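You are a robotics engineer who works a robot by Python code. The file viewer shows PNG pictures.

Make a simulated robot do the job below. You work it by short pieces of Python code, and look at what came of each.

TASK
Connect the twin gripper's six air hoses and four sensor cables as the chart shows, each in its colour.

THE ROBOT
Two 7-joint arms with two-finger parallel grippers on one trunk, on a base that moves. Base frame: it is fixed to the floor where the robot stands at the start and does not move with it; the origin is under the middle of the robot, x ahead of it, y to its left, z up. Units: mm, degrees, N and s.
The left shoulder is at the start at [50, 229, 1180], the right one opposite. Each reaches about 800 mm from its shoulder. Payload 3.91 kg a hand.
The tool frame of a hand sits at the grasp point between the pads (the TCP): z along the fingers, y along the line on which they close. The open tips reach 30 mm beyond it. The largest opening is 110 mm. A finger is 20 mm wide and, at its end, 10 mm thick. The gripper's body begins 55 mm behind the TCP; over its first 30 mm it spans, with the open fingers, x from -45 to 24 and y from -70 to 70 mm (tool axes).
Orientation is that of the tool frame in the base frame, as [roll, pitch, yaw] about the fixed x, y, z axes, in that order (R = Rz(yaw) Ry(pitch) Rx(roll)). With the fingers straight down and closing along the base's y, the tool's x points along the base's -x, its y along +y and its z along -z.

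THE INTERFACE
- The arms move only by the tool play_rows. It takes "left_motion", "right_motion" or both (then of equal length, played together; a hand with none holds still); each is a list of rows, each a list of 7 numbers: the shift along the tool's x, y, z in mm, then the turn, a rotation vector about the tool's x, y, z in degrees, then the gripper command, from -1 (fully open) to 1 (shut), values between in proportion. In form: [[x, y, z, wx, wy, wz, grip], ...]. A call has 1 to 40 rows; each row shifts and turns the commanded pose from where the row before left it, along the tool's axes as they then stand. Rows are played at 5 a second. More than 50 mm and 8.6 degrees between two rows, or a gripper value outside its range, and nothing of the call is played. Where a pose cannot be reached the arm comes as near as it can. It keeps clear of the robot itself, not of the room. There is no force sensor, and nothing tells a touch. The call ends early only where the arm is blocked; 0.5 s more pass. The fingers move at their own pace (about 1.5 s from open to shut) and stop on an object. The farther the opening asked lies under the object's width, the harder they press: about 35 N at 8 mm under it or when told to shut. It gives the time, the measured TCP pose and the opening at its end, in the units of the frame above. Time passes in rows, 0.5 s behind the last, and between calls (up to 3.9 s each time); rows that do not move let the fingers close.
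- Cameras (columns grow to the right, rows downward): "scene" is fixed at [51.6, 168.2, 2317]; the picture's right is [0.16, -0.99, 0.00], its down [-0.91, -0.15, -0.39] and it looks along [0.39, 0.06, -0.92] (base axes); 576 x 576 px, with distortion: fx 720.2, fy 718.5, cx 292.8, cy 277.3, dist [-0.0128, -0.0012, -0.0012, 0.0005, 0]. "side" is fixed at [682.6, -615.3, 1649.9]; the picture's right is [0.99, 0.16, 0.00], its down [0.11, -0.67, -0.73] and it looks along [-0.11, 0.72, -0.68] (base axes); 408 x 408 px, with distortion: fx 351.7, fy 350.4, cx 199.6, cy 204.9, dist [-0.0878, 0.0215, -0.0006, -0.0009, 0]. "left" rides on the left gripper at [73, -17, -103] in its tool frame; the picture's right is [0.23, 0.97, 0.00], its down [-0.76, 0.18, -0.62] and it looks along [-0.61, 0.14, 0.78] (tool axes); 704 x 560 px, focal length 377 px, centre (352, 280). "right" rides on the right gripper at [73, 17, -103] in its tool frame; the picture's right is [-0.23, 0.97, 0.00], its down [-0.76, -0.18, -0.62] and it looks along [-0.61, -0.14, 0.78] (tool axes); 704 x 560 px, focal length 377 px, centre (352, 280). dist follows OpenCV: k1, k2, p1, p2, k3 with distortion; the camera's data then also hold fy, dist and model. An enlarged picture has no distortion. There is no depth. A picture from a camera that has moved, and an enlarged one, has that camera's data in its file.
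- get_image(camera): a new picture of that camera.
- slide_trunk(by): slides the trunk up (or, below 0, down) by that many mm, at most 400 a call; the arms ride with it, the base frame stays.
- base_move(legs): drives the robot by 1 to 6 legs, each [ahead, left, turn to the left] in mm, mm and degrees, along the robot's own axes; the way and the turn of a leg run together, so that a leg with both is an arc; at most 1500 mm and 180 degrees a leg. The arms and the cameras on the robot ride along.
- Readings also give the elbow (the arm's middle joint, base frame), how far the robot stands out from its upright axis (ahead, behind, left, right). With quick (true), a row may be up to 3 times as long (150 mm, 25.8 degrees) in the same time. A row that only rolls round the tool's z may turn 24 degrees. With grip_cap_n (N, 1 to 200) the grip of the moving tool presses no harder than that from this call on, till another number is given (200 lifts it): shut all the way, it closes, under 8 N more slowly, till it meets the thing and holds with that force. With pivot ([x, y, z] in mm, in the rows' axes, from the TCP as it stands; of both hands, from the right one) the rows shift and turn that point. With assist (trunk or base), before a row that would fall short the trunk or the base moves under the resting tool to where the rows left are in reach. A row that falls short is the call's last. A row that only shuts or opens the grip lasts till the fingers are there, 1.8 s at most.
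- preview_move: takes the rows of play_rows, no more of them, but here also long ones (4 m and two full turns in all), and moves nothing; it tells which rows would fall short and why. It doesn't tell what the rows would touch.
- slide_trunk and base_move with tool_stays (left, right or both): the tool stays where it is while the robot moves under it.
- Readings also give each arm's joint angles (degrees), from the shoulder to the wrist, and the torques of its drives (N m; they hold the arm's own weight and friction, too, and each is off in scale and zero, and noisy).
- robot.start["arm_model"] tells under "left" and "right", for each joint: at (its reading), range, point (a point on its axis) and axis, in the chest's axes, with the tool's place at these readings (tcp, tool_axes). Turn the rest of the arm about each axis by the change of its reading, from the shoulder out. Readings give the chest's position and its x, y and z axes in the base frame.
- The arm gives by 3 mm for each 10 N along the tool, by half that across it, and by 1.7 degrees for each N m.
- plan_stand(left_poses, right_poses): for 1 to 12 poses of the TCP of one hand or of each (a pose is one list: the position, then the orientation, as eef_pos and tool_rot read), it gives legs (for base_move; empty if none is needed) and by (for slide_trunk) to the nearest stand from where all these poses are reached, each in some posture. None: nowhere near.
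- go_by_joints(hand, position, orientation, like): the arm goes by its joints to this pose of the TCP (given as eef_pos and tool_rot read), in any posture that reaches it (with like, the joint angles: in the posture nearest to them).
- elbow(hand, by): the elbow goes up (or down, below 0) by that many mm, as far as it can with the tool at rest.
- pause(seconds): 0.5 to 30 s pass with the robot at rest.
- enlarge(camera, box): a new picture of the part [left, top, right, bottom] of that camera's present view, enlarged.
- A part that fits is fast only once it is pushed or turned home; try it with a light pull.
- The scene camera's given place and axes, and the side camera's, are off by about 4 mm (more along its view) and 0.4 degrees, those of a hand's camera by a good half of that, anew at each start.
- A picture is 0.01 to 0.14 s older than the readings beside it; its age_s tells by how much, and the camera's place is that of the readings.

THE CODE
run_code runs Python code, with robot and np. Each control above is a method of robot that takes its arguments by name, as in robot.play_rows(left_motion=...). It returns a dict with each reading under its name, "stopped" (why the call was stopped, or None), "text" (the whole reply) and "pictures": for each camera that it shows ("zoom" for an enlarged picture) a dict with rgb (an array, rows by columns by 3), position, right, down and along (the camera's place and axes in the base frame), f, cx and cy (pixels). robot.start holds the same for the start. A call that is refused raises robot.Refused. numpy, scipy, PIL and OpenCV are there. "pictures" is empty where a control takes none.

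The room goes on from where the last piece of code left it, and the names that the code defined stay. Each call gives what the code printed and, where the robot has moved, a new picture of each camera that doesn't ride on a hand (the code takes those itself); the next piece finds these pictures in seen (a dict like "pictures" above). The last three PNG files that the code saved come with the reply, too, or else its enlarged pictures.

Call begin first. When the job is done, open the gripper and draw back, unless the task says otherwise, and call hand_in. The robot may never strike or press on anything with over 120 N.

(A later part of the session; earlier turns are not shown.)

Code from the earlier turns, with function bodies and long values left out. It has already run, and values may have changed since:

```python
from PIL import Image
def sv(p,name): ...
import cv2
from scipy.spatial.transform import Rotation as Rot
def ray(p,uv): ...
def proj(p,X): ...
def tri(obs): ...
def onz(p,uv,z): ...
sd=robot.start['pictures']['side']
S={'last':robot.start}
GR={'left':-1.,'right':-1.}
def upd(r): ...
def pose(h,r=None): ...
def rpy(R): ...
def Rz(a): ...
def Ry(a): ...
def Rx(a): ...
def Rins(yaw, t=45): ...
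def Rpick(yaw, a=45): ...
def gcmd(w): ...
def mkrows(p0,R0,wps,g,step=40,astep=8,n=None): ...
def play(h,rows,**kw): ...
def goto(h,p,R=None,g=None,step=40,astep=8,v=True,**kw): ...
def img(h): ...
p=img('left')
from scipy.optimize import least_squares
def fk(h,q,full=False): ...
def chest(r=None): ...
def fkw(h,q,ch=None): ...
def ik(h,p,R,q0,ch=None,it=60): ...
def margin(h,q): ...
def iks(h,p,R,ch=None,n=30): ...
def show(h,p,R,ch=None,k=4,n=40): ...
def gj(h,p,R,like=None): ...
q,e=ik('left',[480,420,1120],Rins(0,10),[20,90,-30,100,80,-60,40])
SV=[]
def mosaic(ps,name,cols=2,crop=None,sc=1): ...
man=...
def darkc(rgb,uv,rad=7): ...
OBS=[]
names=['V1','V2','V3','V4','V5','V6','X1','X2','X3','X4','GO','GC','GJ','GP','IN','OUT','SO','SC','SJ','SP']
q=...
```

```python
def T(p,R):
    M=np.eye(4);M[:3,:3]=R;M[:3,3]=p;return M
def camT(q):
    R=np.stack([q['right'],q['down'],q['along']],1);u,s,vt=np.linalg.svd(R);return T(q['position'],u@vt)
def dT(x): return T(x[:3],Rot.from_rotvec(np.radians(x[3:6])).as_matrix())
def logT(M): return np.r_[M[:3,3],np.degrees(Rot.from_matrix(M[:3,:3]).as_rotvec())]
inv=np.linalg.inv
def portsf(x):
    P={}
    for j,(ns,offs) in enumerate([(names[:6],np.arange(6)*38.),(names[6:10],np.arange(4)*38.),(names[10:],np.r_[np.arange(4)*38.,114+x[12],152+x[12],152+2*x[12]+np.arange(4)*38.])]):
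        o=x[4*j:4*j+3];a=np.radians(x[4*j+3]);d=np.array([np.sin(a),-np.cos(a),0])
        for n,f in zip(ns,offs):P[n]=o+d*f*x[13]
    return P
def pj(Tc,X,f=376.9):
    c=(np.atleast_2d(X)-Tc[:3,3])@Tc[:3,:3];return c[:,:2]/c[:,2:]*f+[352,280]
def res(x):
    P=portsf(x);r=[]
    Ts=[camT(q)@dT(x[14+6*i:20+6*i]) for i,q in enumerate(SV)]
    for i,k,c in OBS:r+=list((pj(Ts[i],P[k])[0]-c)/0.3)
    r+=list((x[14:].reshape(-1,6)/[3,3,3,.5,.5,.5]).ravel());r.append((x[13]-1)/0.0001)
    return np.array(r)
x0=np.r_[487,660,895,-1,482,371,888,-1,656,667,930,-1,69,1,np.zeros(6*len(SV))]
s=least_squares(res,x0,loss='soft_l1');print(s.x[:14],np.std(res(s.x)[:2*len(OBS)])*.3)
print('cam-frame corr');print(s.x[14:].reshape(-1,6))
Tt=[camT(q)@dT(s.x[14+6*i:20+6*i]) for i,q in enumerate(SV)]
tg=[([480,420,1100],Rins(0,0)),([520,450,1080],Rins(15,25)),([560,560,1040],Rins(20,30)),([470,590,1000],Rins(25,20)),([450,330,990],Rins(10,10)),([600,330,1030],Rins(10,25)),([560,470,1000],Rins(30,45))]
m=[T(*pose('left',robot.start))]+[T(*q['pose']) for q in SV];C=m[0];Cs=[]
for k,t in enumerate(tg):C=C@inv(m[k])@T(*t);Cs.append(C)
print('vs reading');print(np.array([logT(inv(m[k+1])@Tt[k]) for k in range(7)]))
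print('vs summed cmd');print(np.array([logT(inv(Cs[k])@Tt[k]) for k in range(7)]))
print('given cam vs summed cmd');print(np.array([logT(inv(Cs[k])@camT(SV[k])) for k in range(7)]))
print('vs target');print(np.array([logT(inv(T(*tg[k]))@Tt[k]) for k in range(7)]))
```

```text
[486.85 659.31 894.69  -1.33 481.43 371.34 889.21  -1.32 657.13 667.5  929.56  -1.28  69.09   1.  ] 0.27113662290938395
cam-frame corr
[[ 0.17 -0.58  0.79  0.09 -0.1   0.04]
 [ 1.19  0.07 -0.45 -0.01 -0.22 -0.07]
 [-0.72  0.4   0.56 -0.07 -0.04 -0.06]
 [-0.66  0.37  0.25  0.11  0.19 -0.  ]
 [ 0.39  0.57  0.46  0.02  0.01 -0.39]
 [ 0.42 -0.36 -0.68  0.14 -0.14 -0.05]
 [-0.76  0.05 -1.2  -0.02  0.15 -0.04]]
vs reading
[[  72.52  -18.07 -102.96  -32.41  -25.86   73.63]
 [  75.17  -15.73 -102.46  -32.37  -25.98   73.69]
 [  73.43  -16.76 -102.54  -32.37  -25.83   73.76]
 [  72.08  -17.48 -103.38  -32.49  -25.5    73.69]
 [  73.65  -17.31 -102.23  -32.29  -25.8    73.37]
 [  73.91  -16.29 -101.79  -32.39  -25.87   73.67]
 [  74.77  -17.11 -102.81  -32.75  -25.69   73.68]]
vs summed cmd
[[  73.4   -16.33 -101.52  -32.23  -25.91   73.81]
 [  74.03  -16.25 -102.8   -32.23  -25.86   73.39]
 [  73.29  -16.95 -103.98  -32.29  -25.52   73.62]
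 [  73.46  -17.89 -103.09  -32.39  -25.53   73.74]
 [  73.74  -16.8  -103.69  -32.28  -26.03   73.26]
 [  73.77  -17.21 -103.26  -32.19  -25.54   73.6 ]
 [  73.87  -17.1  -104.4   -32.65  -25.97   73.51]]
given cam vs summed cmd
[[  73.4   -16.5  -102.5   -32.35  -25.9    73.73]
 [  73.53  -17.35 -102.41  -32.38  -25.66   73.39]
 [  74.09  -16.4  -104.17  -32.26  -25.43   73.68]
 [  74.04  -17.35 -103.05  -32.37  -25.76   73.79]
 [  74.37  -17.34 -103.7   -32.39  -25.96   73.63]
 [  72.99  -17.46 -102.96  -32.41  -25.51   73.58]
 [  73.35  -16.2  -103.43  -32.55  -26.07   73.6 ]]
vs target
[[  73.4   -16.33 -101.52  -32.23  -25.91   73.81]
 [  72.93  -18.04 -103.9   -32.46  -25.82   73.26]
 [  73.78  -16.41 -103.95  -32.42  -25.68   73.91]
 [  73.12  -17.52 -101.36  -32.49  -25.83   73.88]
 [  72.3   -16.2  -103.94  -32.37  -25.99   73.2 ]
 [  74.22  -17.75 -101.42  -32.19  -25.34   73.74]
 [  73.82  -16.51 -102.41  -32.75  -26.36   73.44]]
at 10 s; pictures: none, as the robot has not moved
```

```python
CM={'left':Cs[-1].copy(),'right':T(*pose('right',robot.start))}
HIST={'left':[],'right':[]}
def cp(h): return CM[h][:3,3].copy(),CM[h][:3,:3].copy()
def apply_rows(h,rows):
    for w in rows: CM[h]=CM[h]@dT(np.array(w[:6]))
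def status(h,tag=''):
    r=S['last'];p1,R1=pose(h);p,R=cp(h)
    e=p1-p;a=np.degrees(Rot.from_matrix(R1@R.T).as_rotvec());HIST[h].append(np.r_[e,a])
    print(tag,h,'cmd',np.round(p,1),'read-cmd',np.round(e,1),np.round(a,1),'w',r[h+'_width'],'q',np.round(r[h+'_joint angles']).astype(int),'elb',np.round(r[h+'_elbow']).astype(int))
class Short(Exception): pass
def play2(d,**kw):
    n=len(next(iter(d.values())))
    for i in range(0,n,40):
        r=upd(robot.play_rows(**{h+'_motion':rows[i:i+40] for h,rows in d.items()},**kw))
        for h,rows in d.items(): apply_rows(h,rows[i:i+40])
        if r.get('stopped'):
            print(r['text']);
            for h in d: status(h); CM[h]=T(*pose(h))
            raise Short(r['stopped'])
    return r
def path(h,wps,g=None,step=40,astep=8,v=True,**kw):
    p0,R0=cp(h)
    if g is not None: GR[h]=g
    w=[];Rl=R0
    for x in wps:
        if isinstance(x,tuple): w.append((x[0],x[1]));Rl=x[1]
        else: w.append((x,Rl))
    r=play2({h:mkrows(p0,R0,w,GR[h],step,astep)},**kw)
    if v: status(h)
    return r
def goto(h,p,R=None,**kw):
    return path(h,[(np.array(p,float),cp(h)[1] if R is None else R)],**kw)
def rel(h,d,**kw): return goto(h,cp(h)[0]+np.array(d,float),**kw)
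def grip(h,w=None,v=True,**kw):
    GR[h]=1. if w is None else gcmd(w)
    r=play2({h:[[0,0,0,0,0,0,GR[h]]]},**kw)
    if v: print(h,'width',r[h+'_width'])
    return r
def gj(h,p,R,like=None):
    kw={} if like is None else {'like':[float(x) for x in like]}
    r=upd(robot.go_by_joints(hand=h,position=[float(x) for x in p],orientation=[float(x) for x in rpy(R)],**kw))
    CM[h]=T(np.array(p,float),R);status(h,'gj');return r
def img(h):
    p=dict(robot.get_image(camera=h)['pictures'][h])
    if h in CM: p['pose']=pose(h);p['hand']=h;p['cm']=CM[h].copy()
    return p
def zoom(h,box):
    p=dict(robot.enlarge(camera=h,box=[int(round(b)) for b in box])['pictures']['zoom'])
    if h in CM: p['pose']=pose(h);p['hand']=h;p['cm']=CM[h].copy()
    return p
for q,C in zip(SV,Cs): q['cm']=C;q['hand']='left'
PORT=portsf(s.x)
goto('left',[330,200,1000],Rins(-30,10),g=gcmd(14))
z=zoom('side',[0,180,200,400]);sv(z,'a.png')
z2=img('left');sv(z2,'b.png')
uv=proj(sd,cp('left')[0])[0];z3=zoom('side',[uv[0]-45,uv[1]-65,uv[0]+35,uv[1]+15]);sv(z3,'c.png')
print(S['last']['stands out'])
```

```text
left cmd [ 330.  200. 1000.] read-cmd [-0.  -0.2  0.3] [-0.  -0.1  0.1] w 13.9 q [ -35  135   30  139  -83   47 -136] elb [ 194  439 1354]
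[371.0, 295.0, 512.0, 440.0]
at 12 s; pictures: scene, side, a.png, b.png, c.png
```

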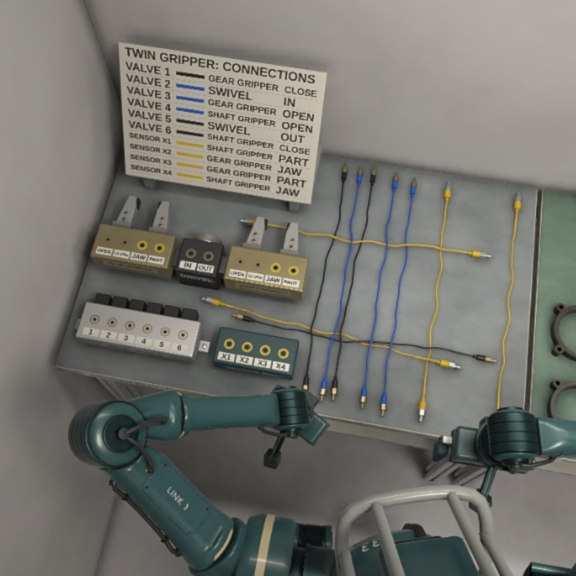

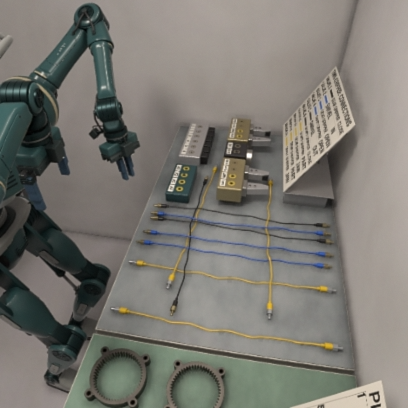

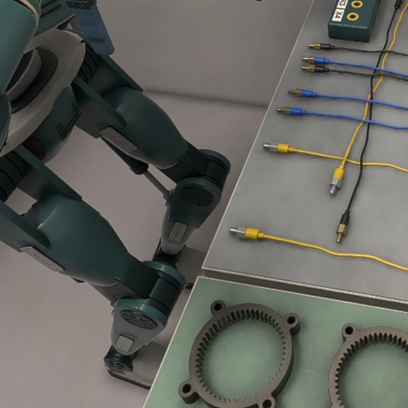

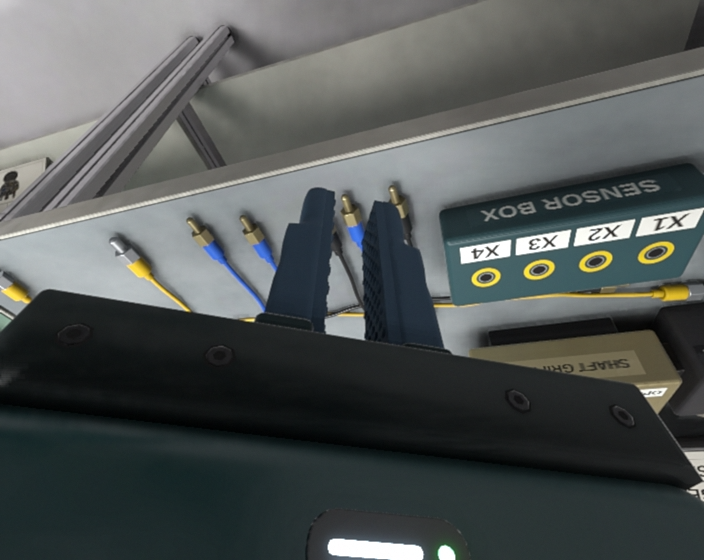

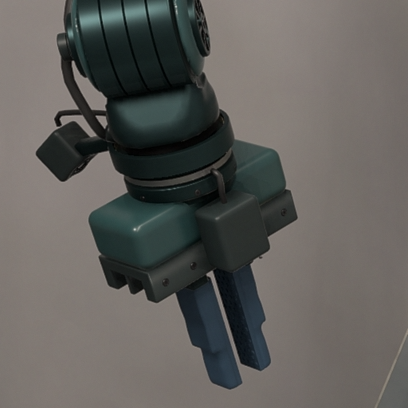

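```python
for uv,y in [((178,285),-110),((228,165),110)]:
    o,v=ray(z,uv);print('knee',o+v*(y-o[1])/v[1])
goto('left',[370,230,1000],Rins(0,0))
show('right',[370,90,1020],Rins(80,45),k=5)
rows=mkrows(*cp('right'),[([370,90,1020],Rins(80,45))],-1)
print(robot.preview_move(right_motion=rows)['text'])
```

```text
knee [ 177.61 -110.    454.31]
knee [224.06 110.   566.17]
 left cmd [ 370.  230. 1000.] read-cmd [ 0.2 -0.2  1.2] [-0.2 -0.1  0.1] w 13.9 q [ -40  136   32  124  -69   58 -123] elb [ 213  436 1341]
right [ 370   90 1020] 20
   m 26 q [ 49.  14. -54. 118.  59. -80.   1.] elb [ 290. -288.  990.]
   m 26 q [ 78.  25. -83. 118.  71. -53.  14.] elb [ 334. -341. 1123.]
   m 26 q [ 78.  25. -83. 118.  71. -53.  14.] elb [ 334. -341. 1122.]
   m 18 q [ 109.   21. -114.  118. -101.   24. -154.] elb [ 334. -321. 1266.]
   m 18 q [ 34.  -1. -39. 118.  47. -97. -12.] elb [ 238. -213.  932.]
every row is in reach
at 13 s; pictures: scene, side
```

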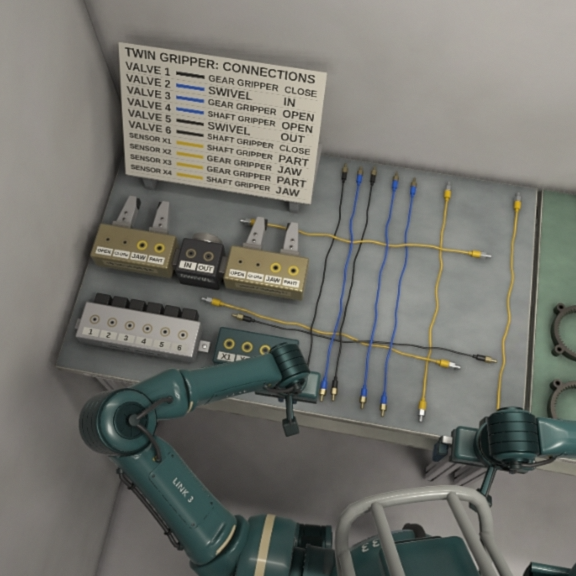

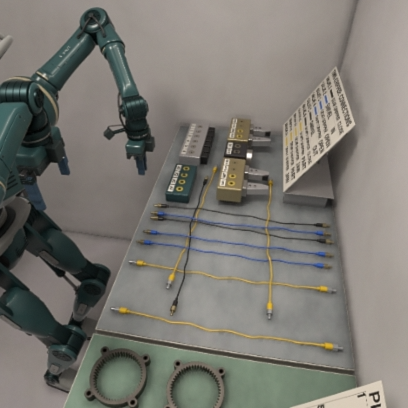

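```python
path('right',[([370,-20,1080],Rins(45,20)),([370,80,1020],Rins(90,45))])
p=img('right');sv(p,'a.png')
Pl,Rl=cp('left')
uv=proj(p,Pl+Rl@[0,-10,10])[0]
z=zoom('right',[uv[0]-75,uv[1]-60,uv[0]+75,uv[1]+60])
im=z['rgb'].copy()
for x in(-10,10):
  for y in(-7,-17):
    for zz in(30,0):
        u=proj(z,Pl+Rl@[x,y,zz])[0];cv2.circle(im,(int(u[0]),int(u[1])),2,(255,0,0) if y==-7 else (0,255,0),-1)
Image.fromarray(im).save('b.png')
```

```text
right cmd [ 370.   80. 1020.] read-cmd [  1.6 -15.1   8.4] [-3.7  1.5 -6.8] w 109.9 q [  97   28  -99  117  -91   41 -172] elb [ 330 -360 1210]
at 16 s; pictures: scene, side, a.png, b.png
```

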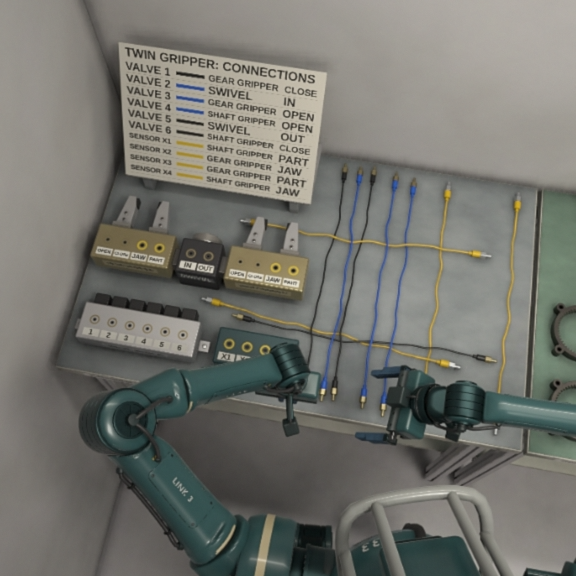

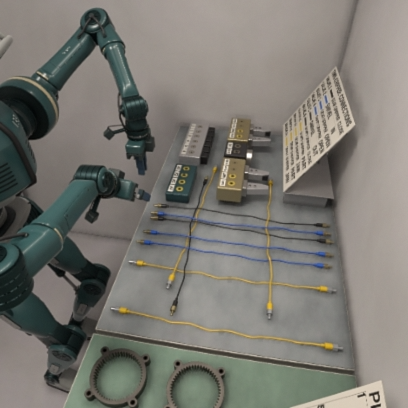

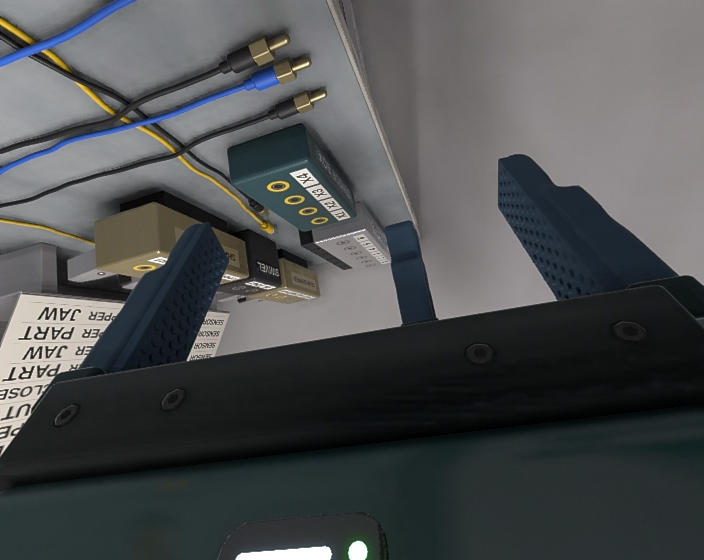

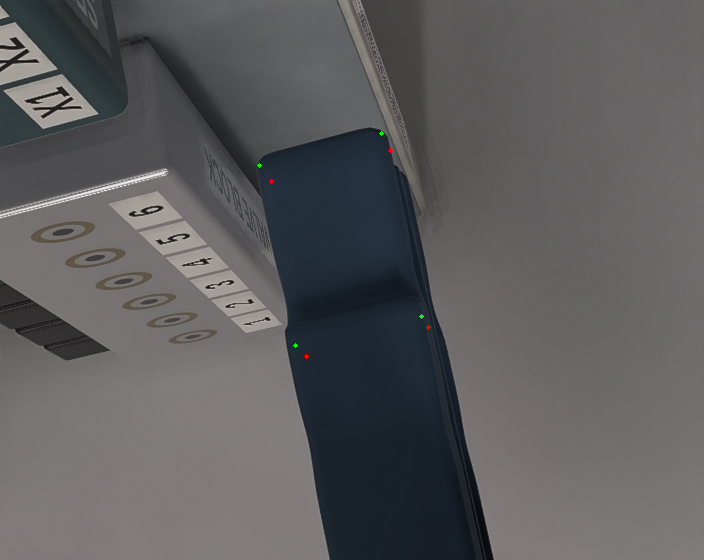

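```python
print(S['last']['text']);print([k for k in S['last'].keys()])
r=gj('right',[400,0,1100],Rins(60,30),like=[78,25,-83,110,70,-60,10])
print(r['text'])
```

```text
time_s: 16.5
left_eef_pos: [370.3, 229.3, 1001.4]
left_tool_rot: [-179.9, 0.2, 180.0]
left_width: 13.9
left_joint angles: [-40.8, 136.0, 32.5, 124.4, -69.5, 57.9, -123.0]
left_joint torques: [9.65, 3.69, 5.07, -1.89, 0.0, -0.06, 0.04]
left_elbow: [212.6, 434.9, 1343.0]
right_eef_pos: [371.6, 64.9, 1028.4]
right_tool_rot: [178.3, 41.2, -98.0]
right_width: 109.9
right_joint angles: [96.7, 28.0, -98.9, 117.1, -91.1, 41.1, -172.3]
right_joint torques: [10.81, 0.07, 6.61, 0.01, -0.3, -0.52, 0.12]
right_elbow: [330.3, -359.9, 1210.3]
right hand out of reach, approached as far as the arm can: row 14 (row 14: joint 7 at its end (1 is at the shoulder); short by 16.0 mm and 7.0 degrees)
right joints allow a turn about the tool's z of: [340.0, 0.0]
trunk travel left (down, up): [-400.0, 103.0]
robot x, y, heading: [2.1, -1.2, 0.1]
stands out: [442.0, 295.0, 509.0, 417.0]
chest position: [-0.4, -1.8, 1179.3]
chest axes: [[1.0, -0.0001, -0.0002], [0.0001, 1.0, 0.0001], [0.0002, -0.0001, 1.0]]
['stopped', 'text', 'time_s', 'left_eef_pos', 'left_tool_rot', 'left_width', 'left_joint angles', 'left_joint torques', 'left_elbow', 'right_eef_pos', 'right_tool_rot', 'right_width', 'right_joint angles', 'right_joint torques', 'right_elbow', 'right hand out of reach, approached as far as the arm can', "right joints allow a turn about the tool's z of", 'trunk travel left (down, up)', 'robot x, y, heading', 'stands out', 'chest position', 'chest axes', 'pictures']
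gj right cmd [ 400.    0. 1100.] read-cmd [ 0.6  0.9 -0.4] [-0.2  0.3 -0.1] w 109.9 q [ 93  31 -77 118  86 -75  29] elb [ 322 -376 1199]
time_s: 21.0
left_eef_pos: [369.4, 229.8, 1000.8]
left_tool_rot: [-179.9, 0.1, 180.0]
left_width: 13.9
left_joint angles: [-41.0, 135.9, 32.7, 124.4, -69.7, 58.0, -122.9]
left_joint torques: [10.24, 3.31, 4.74, -2.25, -0.05, -0.01, 0.0]
left_elbow: [213.7, 437.6, 1342.9]
right_eef_pos: [400.6, 0.9, 1099.6]
right_tool_rot: [179.8, 29.7, -120.2]
right_width: 109.9
right_joint angles: [93.2, 31.4, -76.8, 118.3, 85.7, -75.4, 28.7]
right_joint torques: [10.59, 0.18, 6.0, -0.33, -0.55, 0.43, 0.03]
right_elbow: [322.2, -375.9, 1199.4]
trunk travel left (down, up): [-400.0, 103.0]
robot x, y, heading: [2.1, -1.2, 0.1]
stands out: [468.0, 295.0, 509.0, 436.0]
chest position: [-0.6, -1.6, 1179.2]
chest axes: [[1.0, 0.0, 0.0], [0.0, 1.0, -0.0001], [0.0, 0.0001, 1.0]]
at 21 s; pictures: scene, side
```

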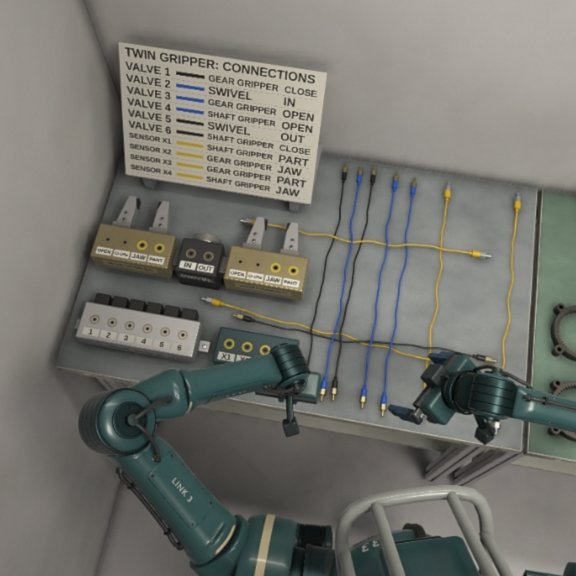

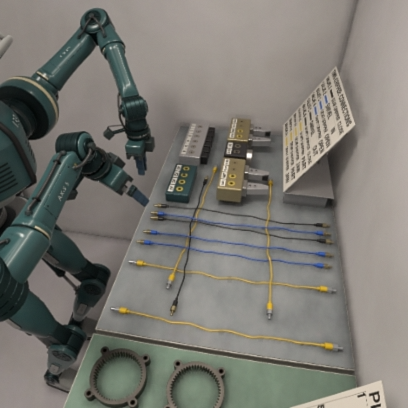

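```python
def isshort(r): return r.get('stopped') or any('out of reach' in k or 'short' in k or 'blocked' in k for k in r.keys())
def play2(d,**kw):
    n=len(next(iter(d.values())))
    for i in range(0,n,40):
        r=upd(robot.play_rows(**{h+'_motion':rows[i:i+40] for h,rows in d.items()},**kw))
        for h,rows in d.items(): apply_rows(h,rows[i:i+40])
        if isshort(r):
            print([l for l in r['text'].split('\n') if 'reach' in l or 'short' in l or 'block' in l or 'stop' in l])
            for h in d: status(h); CM[h]=T(*pose(h))
            raise Short(str(r['stopped']))
    return r
BASE={'T':np.eye(4)}
def baseT(r):
    c,C=chest(r);yaw=np.degrees(np.arctan2(C[1,0],C[0,0]));return T([c[0],c[1],0],Rz(yaw))
def bmove(legs,stay=None):
    kw={} if stay is None else {'tool_stays':stay}
    r=upd(robot.base_move(legs=legs,**kw));Tn=baseT(r)
    for h in CM:
        if stay in(h,'both'): continue
        CM[h]=Tn@inv(BASE['T'])@CM[h]
    BASE['T']=Tn
    print('base',r['robot x, y, heading'],r['chest position'],'out',r['stands out'],[k for k in r if k not in robot.start and 'allow' not in k])
    for h in CM: status(h)
    return r
gj('left',[370,280,1080],Rins(0,10),like=[70,70,-60,120,65,-100,40])
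r=bmove([[60,150,0]])
```

```text
gj left cmd [ 370.  280. 1080.] read-cmd [-1.  -0.2 -0.1] [ 0.  -0.2  0.2] w 13.9 q [  75   69  -56  128   90 -104   57] elb [ 177  512 1167]
base [60.1, 152.4, -0.0] [61.1, 153.3, 1186.4] out [468.0, 295.0, 581.0, 437.0] []
 left cmd [ 431.5  432.8 1080. ] read-cmd [-0.4 -1.1  0.6] [ 0.  -0.2  0.2] w 13.9 q [  75   69  -56  128   90 -104   57] elb [ 239  667 1166]
 right cmd [ 461.1  152.7 1100. ] read-cmd [-0.9 -0.3 -0.8] [-0.1  0.2 -0.1] w 109.9 q [ 92  32 -77 119  85 -75  29] elb [ 385 -225 1203]
at 28 s; pictures: scene, side
```

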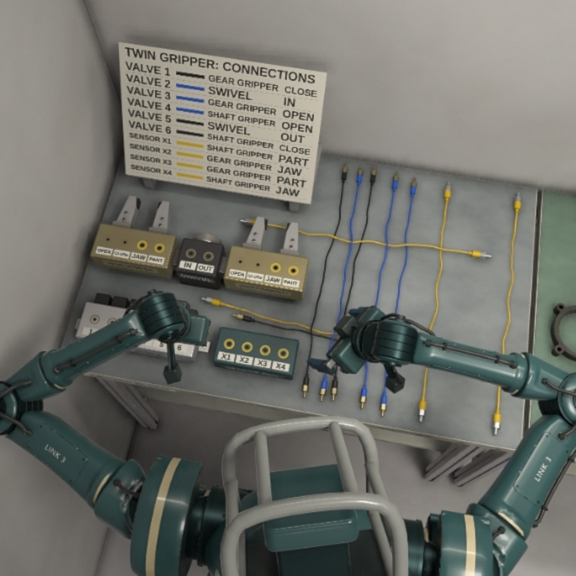

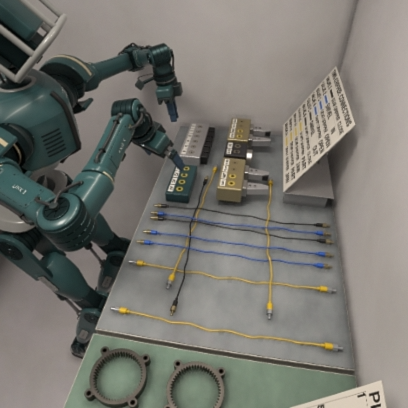

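```python
goto('left',[400,480,1080],Rins(30,-10),g=-1)
p=img('left');sv(p,'a.png')
im=p['rgb'].copy()
for y,c in((750,(255,0,0)),(800,(0,255,0)),(850,(0,0,255))):
    for x in range(-100,500,40):
        u=proj(p,np.array([x,y,0.]))[0];cv2.circle(im,(int(u[0]),int(u[1])),1,c,-1)
Image.fromarray(im).save('a.png')
```

```text
left cmd [ 400.  480. 1080.] read-cmd [ 0.2 -0.2 -0.9] [0.2 0.1 0.3] w 110.2 q [  71   74  -53  118  105 -112   77] elb [ 207  678 1169]
at 29 s; pictures: scene, side, a.png
```

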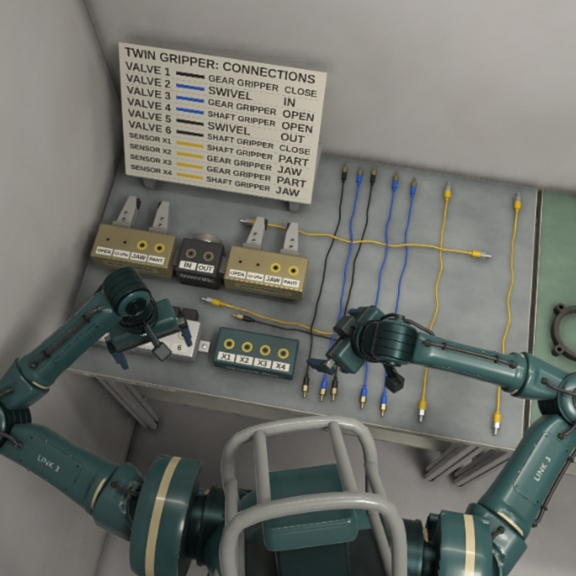

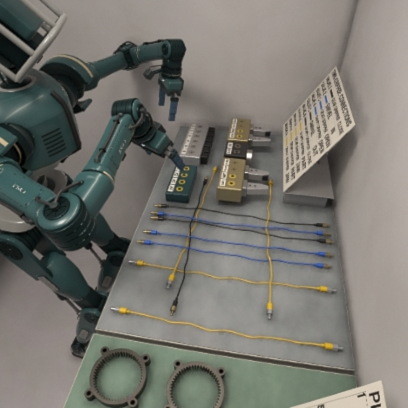

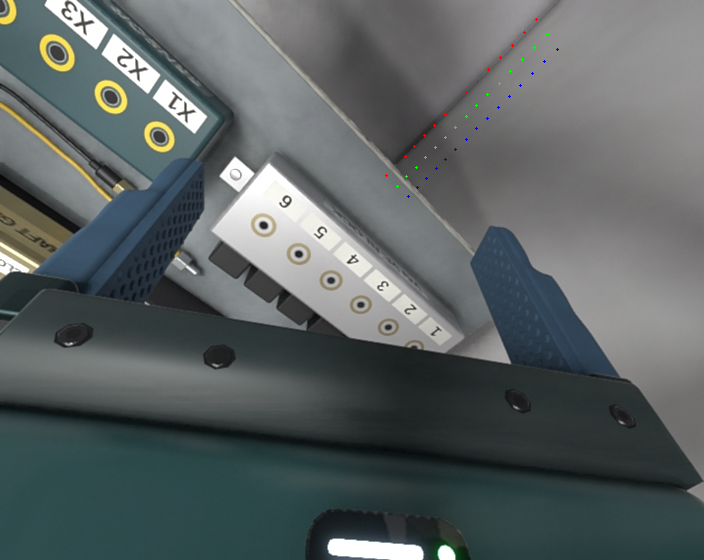

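```python
print(S['last']['stands out'])
for uv in [(560,0),(480,82),(398,163)]: print(onz(p,uv,0))
r=bmove([[0,-52,0]])
```

```text
[468.0, 295.0, 591.0, 437.0]
[-165.7   758.59    0.  ]
[ 96.   757.07   0.  ]
[409.43 748.46   0.  ]
base [61.8, 103.0, 0.1] [60.2, 100.5, 1187.2] out [468.0, 295.0, 591.0, 437.0] []
 left cmd [ 399.1  427.2 1080. ] read-cmd [ 0.3 -0.6 -0.4] [ 0.2 -0.1  0.1] w 110.2 q [  71   74  -53  119  105 -112   77] elb [ 209  622 1169]
 right cmd [ 460.2   99.9 1100. ] read-cmd [-1.3  1.1 -0.9] [-0.1  0.2 -0.1] w 109.9 q [ 92  32 -77 119  84 -75  29] elb [ 385 -275 1202]
at 31 s; pictures: scene, side
```

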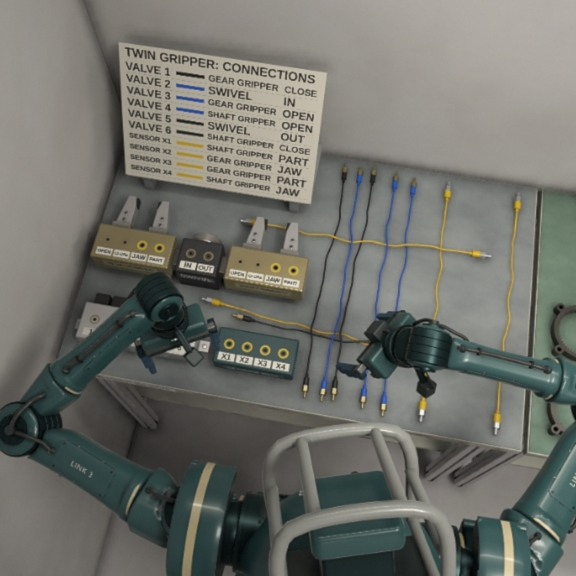

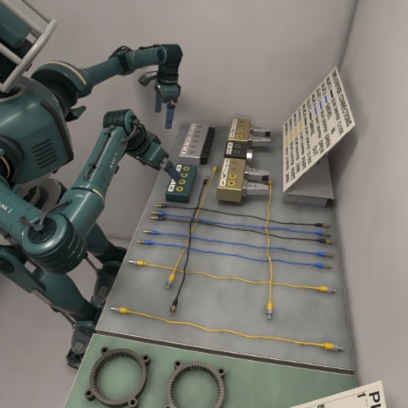

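```python
XC={'left':T([73,-17,-103],np.array([[0.2261,0.9741,0],[-0.761,0.1766,-0.6243],[-0.6081,0.1413,0.7812]]).T)}
XC['left'][:3,:3]=np.mean([(inv(q['cm'])@camT(q))[:3,:3] for q in SV],0)
u_,s_,vt_=np.linalg.svd(XC['left'][:3,:3]);XC['left'][:3,:3]=u_@vt_
Mir=np.diag([1,-1,1.]);XC['right']=T([73,17,-103],Mir@XC['left'][:3,:3]@np.diag([-1,1,1.]))
print(XC)
def look(h,target,R,D,uv=(352,150)):
    d=np.array([(uv[0]-352)/376.9,(uv[1]-280)/376.9,1]);d/=np.linalg.norm(d)
    return np.array(target,float)-R@(XC[h][:3,3]+XC[h][:3,:3]@d*D)
R=Rins(10,5);P=look('left',(PORT['V6']+PORT['X1'])/2,R,210,(352,110));print(P)
goto('left',P,R)
p=img('left');CAL=[p]
def zat(h,X,half,p=None):
    p=p or img(h);uv=proj(p,np.array(X,float))[0];a=half*560/704 if h in CM else half
    W,H=(704,560) if h in CM else ((576,576) if h=='scene' else (408,408))
    u=np.clip(uv[0],half,W-half);v=np.clip(uv[1],a,H-a)
    return zoom(h,[u-half,v-a,u+half,v+a])
z1=zat('left',PORT['V6'],59,p);z2=zat('left',PORT['X1'],59,p)
R=Rins(20,0);P=look('right',[430,50,852],R,190,(352,110));print(P)
goto('right',P,R)
q=img('right');z3=zat('right',[430,50,852],100,q)
mosaic([z1,z2,q,z3],'a.png')
```

```text
{'left': array([[   0.23,   -0.76,   -0.61,   73.  ],
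       [   0.97,    0.18,    0.14,  -17.  ],
       [   0.  ,   -0.62,    0.78, -103.  ],
       [   0.  ,    0.  ,    0.  ,    1.  ]]), 'right': array([[  -0.23,   -0.76,   -0.61,   73.  ],
       [   0.97,   -0.18,   -0.14,   17.  ],
       [  -0.  ,   -0.62,    0.78, -103.  ],
       [   0.  ,    0.  ,    0.  ,    1.  ]])}
[494.79 428.2  994.16]
 left cmd [494.8 428.2 994.2] read-cmd [ 0.5 -0.3  1.2] [0.1 0.  0. ] w 110.2 q [ 66  66 -59 111  80 -98  51] elb [ 246  606 1127]
[458.24  53.26 933.22]
 right cmd [458.2  53.3 933.2] read-cmd [-0.6  1.3 -0.1] [-0.   0.1 -0.2] w 109.9 q [ 83  25 -92 106  82 -87  62] elb [ 398 -242 1143]
at 34 s; pictures: scene, side, a.png
```

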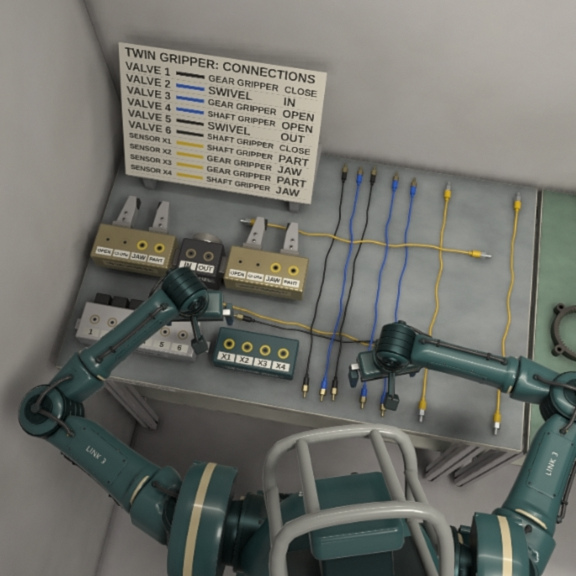

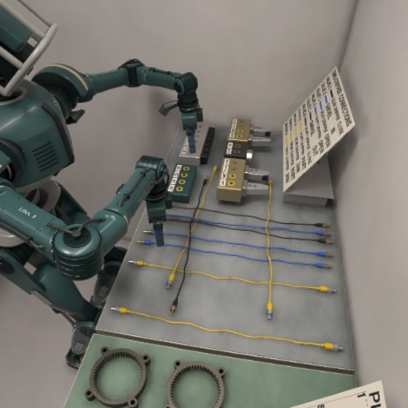

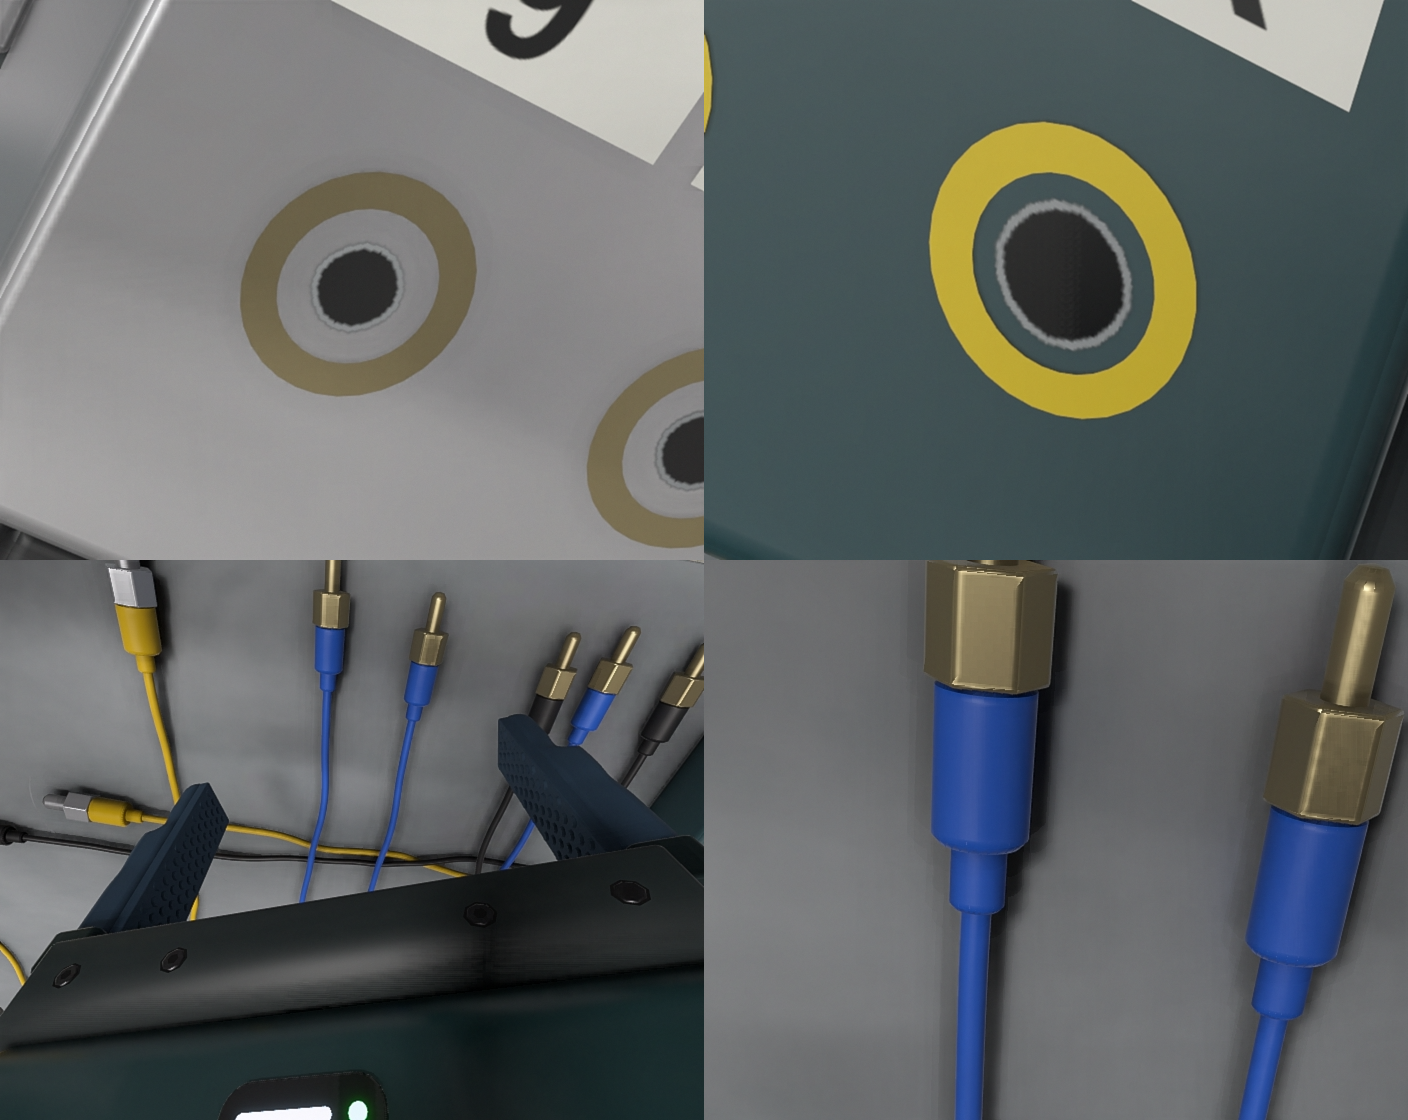

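```python
def cam(q):
    "calibrated camera of a hand picture, from the tracked command"
    if 'cm' not in q: return q
    Tc=q['cm']@XC[q['hand']];o=dict(q);o.update(position=Tc[:3,3],right=Tc[:3,0],down=Tc[:3,1],along=Tc[:3,2]);return o
def pjq(q,X):
    X=np.atleast_2d(X)-q['position'];z=X@q['along']
    return np.stack([X@q['right']/z*q['f']+q['cx'],X@q['down']/z*q['f']+q['cy']],1)
def rect(q,C,ex,ey,w,h,res):
    xs=(np.arange(int(w/res))+.5)*res-w/2;ys=(np.arange(int(h/res))+.5)*res-h/2
    G=np.array(C,float)+xs[None,:,None]*np.array(ex,float)+ys[:,None,None]*np.array(ey,float)
    uv=(proj(q,G.reshape(-1,3)) if 'dist' in q else pjq(q,G.reshape(-1,3))).reshape(len(ys),len(xs),2)-0.5
    return cv2.remap(q['rgb'],uv[...,0].astype(np.float32),uv[...,1].astype(np.float32),cv2.INTER_CUBIC)
from scipy.ndimage import map_coordinates
from scipy.optimize import minimize
def findport(q,X,srch=6,rmax=10.5):
    res=0.2;W=2*(srch+rmax+2);I=rect(q,X,[1,0,0],[0,1,0],W,W,res).astype(np.float32);n=I.shape[0]
    I=cv2.GaussianBlur(I,(0,0),1.0)
    rr=np.arange(0.5,rmax,0.5);th=np.linspace(0,2*np.pi,32,endpoint=False)
    def cost(c):
        xs=(c[0]+W/2+rr[:,None]*np.cos(th))/res-.5;ys=(c[1]+W/2+rr[:,None]*np.sin(th))/res-.5
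        v=cv2.remap(I,xs.astype(np.float32),ys.astype(np.float32),cv2.INTER_LINEAR)
        m=np.median(v,1,keepdims=True);return np.abs(v-m).mean()/(np.abs(m-np.median(m,0)).mean()+1)
    g=np.arange(-srch,srch+.1,1.);best=min(((cost((a,b)),a,b) for a in g for b in g))
    o=minimize(cost,best[1:],method='Nelder-Mead',options=dict(xatol=.02,fatol=1e-4,initial_simplex=np.array(best[1:])+np.array([[0,0],[.5,0],[0,.5]])))
    return np.array(X,float)+[o.x[0],o.x[1],0],o.fun
def detect(q,v=False):
    c=cam(q);out={}
    for k,X in PORT.items():
        if (X-c['position'])@c['along']<30: continue
        uv=pjq(c,X+np.array([[11,0,0],[-11,0,0],[0,11,0],[0,-11,0]]))
        if uv.min()<0 or uv[:,0].max()>704 or uv[:,1].max()>380: continue
        d=X-c['position']
        if np.linalg.norm(d)>400 or -d[2]/np.linalg.norm(d)<0.25: continue
        Y,sc_=findport(c,X)
        if sc_<0.3: out[k]=pjq(c,Y)[0]
        if v: print(k,Y-X,round(sc_,2))
    return out
goto('right',[440,0,1080],Rins(30,10))
d=detect(CAL[0],True)
tgt=(PORT['V6']+PORT['X1'])/2;tg2=(PORT['IN']+PORT['SO'])/2
for tg_,R,D in [(tgt,Rins(-40,10),230),(tgt,Rins(50,25),260),(tg2,Rins(45,30),230),(tg2,Rins(0,30),220),(tg2,Rins(-35,25),230),(PORT['X3'],Rins(-10,-15),230),(PORT['X3'],Rins(0,-35),240)]:
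    P=look('left',tg_,R,D,(352,120))
    rows=mkrows(*cp('left'),[(P,R)],-1);t=robot.preview_move(left_motion=rows)['text']
    print(P,t[:150])
    if 'every row' in t and P[2]>985:
        goto('left',P,R);CAL.append(img('left'))
```

```text
right cmd [ 440.   -0. 1080.] read-cmd [ 0.1  0.1 -0.1] [-0.1  0.3 -0.1] w 109.9 q [ 98  39 -81 121  95 -93  53] elb [ 361 -307 1214]
V1 [-0.89 -1.2   0.  ] 0.06
V2 [-0.66 -1.    0.  ] 0.06
V3 [-0.44 -0.85  0.  ] 0.05
V4 [-0.24 -0.79  0.  ] 0.04
V5 [-0.07 -0.83  0.  ] 0.05
V6 [ 0.16 -0.86  0.  ] 0.07
X1 [-0.42 -1.17  0.  ] 0.09
OUT [1.19 6.52 0.  ] 0.43
SO [ 2.15 -2.84  0.  ] 0.39
SC [ 4.19 -5.9   0.  ] 0.51
SJ [ 7.02 -0.49  0.  ] 0.4
[ 478.27  427.69 1011.14] every row is in reach
 left cmd [ 478.3  427.7 1011.1] read-cmd [ 1.1 -0.6 -0. ] [ 0.2  0.1 -0.2] w 110.2 q [ 64  72 -56 115  87 -92  -1] elb [ 214  618 1141]
[ 443.92  377.33 1028.04] every row is in reach
 left cmd [ 443.9  377.3 1028. ] read-cmd [ 1.   1.1 -0.2] [ 0.4 -0.2 -0.1] w 110.2 q [  75   60  -69  132   66 -113  114] elb [ 280  588 1144]
[ 615.7   399.41 1038.99] every row is in reach
 left cmd [ 615.7  399.4 1039. ] read-cmd [0.3 0.7 0.7] [ 0.3 -0.   0.4] w 110.2 q [ 86  47 -80  95  58 -98  90] elb [ 339  540 1169]
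[ 611.07  434.79 1031.94] every row is in reach
 left cmd [ 611.1  434.8 1031.9] read-cmd [-0.2  1.7  1.2] [ 0.3 -0.3 -0.1] w 110.2 q [ 83  64 -78 101  69 -72  39] elb [ 264  601 1163]
[ 622.49  455.47 1042.74] every row is in reach
 left cmd [ 622.5  455.5 1042.7] read-cmd [-2.1  0.3  2.3] [ 0.3 -0.1  0. ] w 110.2 q [ 82  62 -73  84  91 -75 -14] elb [ 276  591 1172]
[ 523.13  291.02 1000.41] every row is in reach
 left cmd [ 523.1  291.  1000.4] read-cmd [-1.2 -0.2 -0. ] [ 0.1 -0.   0.1] w 110.2 q [  85   38  -83   89   96 -105   43] elb [ 368  506 1169]
[562.04 298.03 988.19] every row is in reach
 left cmd [562.  298.  988.2] read-cmd [-0.6  0.7  0.6] [-0.1  0.  -0. ] w 110.2 q [  89   23  -96   54  111 -114   34] elb [ 403  435 1168]
at 47 s; pictures: scene, side
```

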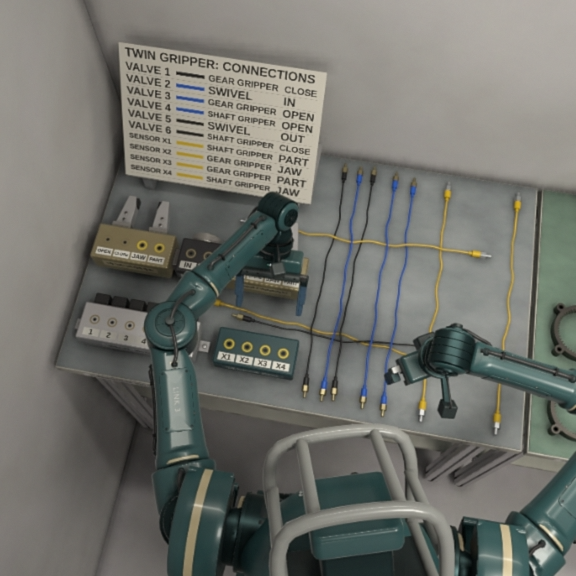

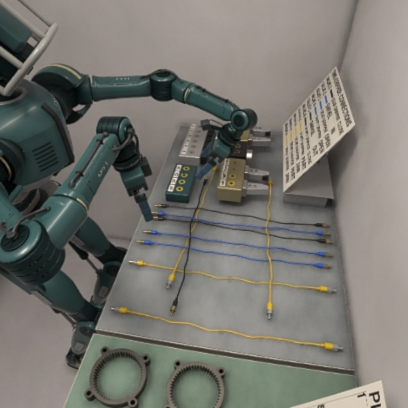

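```python
ZT=845.
def boxpts(lo,hi,d=12):
    ax=[np.linspace(a,b,max(2,int(np.ceil((b-a)/d))+1)) for a,b in zip(lo,hi)]
    G=np.stack(np.meshgrid(*ax,indexing='ij'),-1).reshape(-1,3)
    return G[((G==np.array(lo))|(G==np.array(hi))).any(1)]
def cylpts(r,z0,z1):
    return np.array([[r*np.cos(t),r*np.sin(t),z] for t in np.linspace(0,2*np.pi,16,endpoint=False) for z in np.arange(z0,z1+1,15)])
def handpts(h,w):
    s_=-1 if h=='left' else 1
    f=np.vstack([boxpts([-10,w/2,5],[10,w/2+10,30],6),boxpts([-10,w/2,-55],[10,w/2+17,5])]);f=np.vstack([f,f*[1,-1,1]])
    b=np.vstack([boxpts([-24,-70,-110],[24,70,-55]),boxpts([-45,-22,-105],[-24,22,-55]),cylpts(42,-140,-110),cylpts(50,-235,-140),boxpts([60,s_*19-20,-135],[102,s_*19+20,-92])])
    return f,b
BOX={'valve':([443,438,800],[540,692,895]),'sens':([443,230,800],[508,398,890]),'grip':([618,236,800],[682,694,930]),'gfing':([680,250,800],[775,680,918]),'wall':([-500,742,0],[1100,900,2000]),'back':([1015,-900,0],[1200,900,2000]),'stand':([825,262,800],[1000,655,935])}
def clear(P):
    o={}
    for k,(lo,hi) in BOX.items():
        d=np.maximum(np.array(lo)-P,P-np.array(hi));o[k]=(np.linalg.norm(np.maximum(d,0),axis=1)+np.minimum(d.max(1),0)).min()
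    m=P[:,0]>362;o['table']=(P[m,2]-ZT).min() if m.any() else 999
    n=np.array([255,0,-150.]);n/=np.linalg.norm(n);u=np.array([150,0,255.]);u/=np.linalg.norm(u)
    Q=np.stack([(P-[815,0,932])@n,P[:,1],(P-[815,0,932])@u],1);d=np.maximum(np.array([0,244,0])-Q,Q-np.array([200,672,300]))
    o['chart']=(np.linalg.norm(np.maximum(d,0),axis=1)+np.minimum(d.max(1),0)).min()
    k=min(o,key=o.get);return round(float(o[k]),1),k
def wid(g): return (1-g)*55
def chk(h,wps,w=None,other=True):
    p0,R0=cp(h);w=S['last'][h+'_width'] if w is None else w
    f,b=handpts(h,w);M=CM[h].copy();bf=(999,);bb=(999,);bo=999
    o='right' if h=='left' else 'left';O=np.vstack(handpts(o,S['last'][o+'_width']))@CM[o][:3,:3].T+CM[o][:3,3]
    from scipy.spatial import cKDTree
    kd=cKDTree(O)
    for row in mkrows(p0,R0,wps,0,15,5):
        M=M@dT(np.array(row[:6]));F=f@M[:3,:3].T+M[:3,3];B=b@M[:3,:3].T+M[:3,3]
        bf=min(bf,clear(F));bb=min(bb,clear(B));bo=min(bo,kd.query(np.vstack([F,B]))[0].min())
    return bf,bb,round(bo)
def prev(h,wps):
    rows=mkrows(*cp(h),wps,GR[h],60,12)
    return robot.preview_move(**{h+'_motion':rows})['text']
def safe(h,wps,mf=8,mb=10,**kw):
    w=[];Rl=cp(h)[1]
    for x in wps:
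        if isinstance(x,tuple): w.append((np.array(x[0],float),x[1]));Rl=x[1]
        else: w.append((np.array(x,float),Rl))
    ww=max(S['last'][h+'_width'],wid(kw.get('g',1)))
    c=chk(h,w,ww);t=prev(h,w)
    if c[0][0]<mf or c[1][0]<mb or c[2]<25 or 'every row' not in t:
        print('NOT MOVED',h,c,t[:400]);raise Short('check')
    return path(h,w,**kw)
safe('left',[([480,400,1080],Rins(0,0)),([430,560,1120],Rins(10,20))])
tg3=(PORT['X2']+PORT['X3'])/2;tg4=(PORT['SC']+PORT['SJ'])/2
for tg_,R,D in [(tg3,Rins(70,25),240),(tg3,Rins(30,20),240),(tg3,Rins(5,10),230),(tg3,Rins(100,30),250),(tg4,Rins(90,35),240),(tg4,Rins(55,40),240),(tg4,Rins(30,30),230),(tg3,Rins(60,0),240)]:
    P=look('right',tg_,R,D,(352,120))
    try: safe('right',[(P,R)]);CAL.append(img('right'))
    except Short: pass
```

```text
left cmd [ 430.  560. 1120.] read-cmd [-1.8 -0.   0.8] [ 0.2 -0.1 -0. ] w 110.2 q [110  95 -86 116  89 -96  31] elb [ 106  641 1180]
 right cmd [ 467.4  271.6 1010. ] read-cmd [-1.3 -1.3 -3.1] [-0.2  0.1 -0.2] w 109.9 q [ 86  -1 -86  89  78 -71  21] elb [ 418 -106 1159]
 right cmd [ 452.1  295.1 1013.4] read-cmd [-0.1  0.6 -0.6] [-0.   0.2 -0.2] w 109.9 q [ 90 -14 -88  82  71 -84  67] elb [ 406  -34 1183]
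 right cmd [ 472.9  310.5 1008.4] read-cmd [ 0.3  0.3 -0.7] [-0.   0.3  0. ] w 109.9 q [ 88 -23 -85  60  76 -92  78] elb [ 388   12 1178]
 right cmd [ 492.9  253.7 1012.7] read-cmd [ 1.2  0.4 -1.1] [-0.2  0.1  0.1] w 109.9 q [ 80   2 -78  80  91 -73 -26] elb [ 415 -122 1128]
 right cmd [ 652.   255.6 1040.8] read-cmd [-1.3  0.3 -0.9] [-0.4  0.5 -0.1] w 109.9 q [ 88 -19 -68  17  97 -76 -57] elb [ 398  -12 1177]
 right cmd [ 608.9  258.  1034.7] read-cmd [-1.6 -0.1 -0.9] [ 0.   0.2 -0.2] w 109.9 q [ 86   2 -85  73  73 -56  19] elb [ 419 -115 1159]
 right cmd [ 609.6  293.7 1039. ] read-cmd [ 0.5  0.  -2.5] [-0.3  0.3 -0. ] w 109.9 q [ 91 -16 -86  54  70 -71  42] elb [ 405  -25 1184]
NOT MOVED right ((72.4, 'grip'), (149.1, 'grip'), 109) right hand would fall short: row 3, 4 (row 3: joint 2 at its end (1 is at the shoulder); short by 12.0 mm and 4.0 degrees; no clear posture reaches the last pose from here; it does with the base 71.0 mm ahead and 71.0 to the left; it does with the tool turned by [14.0, 4.0, 0.0] degrees about the base axes; with assist the robot looks for a place from which the rows are in reach)
at 62 s; pictures: scene, side
```

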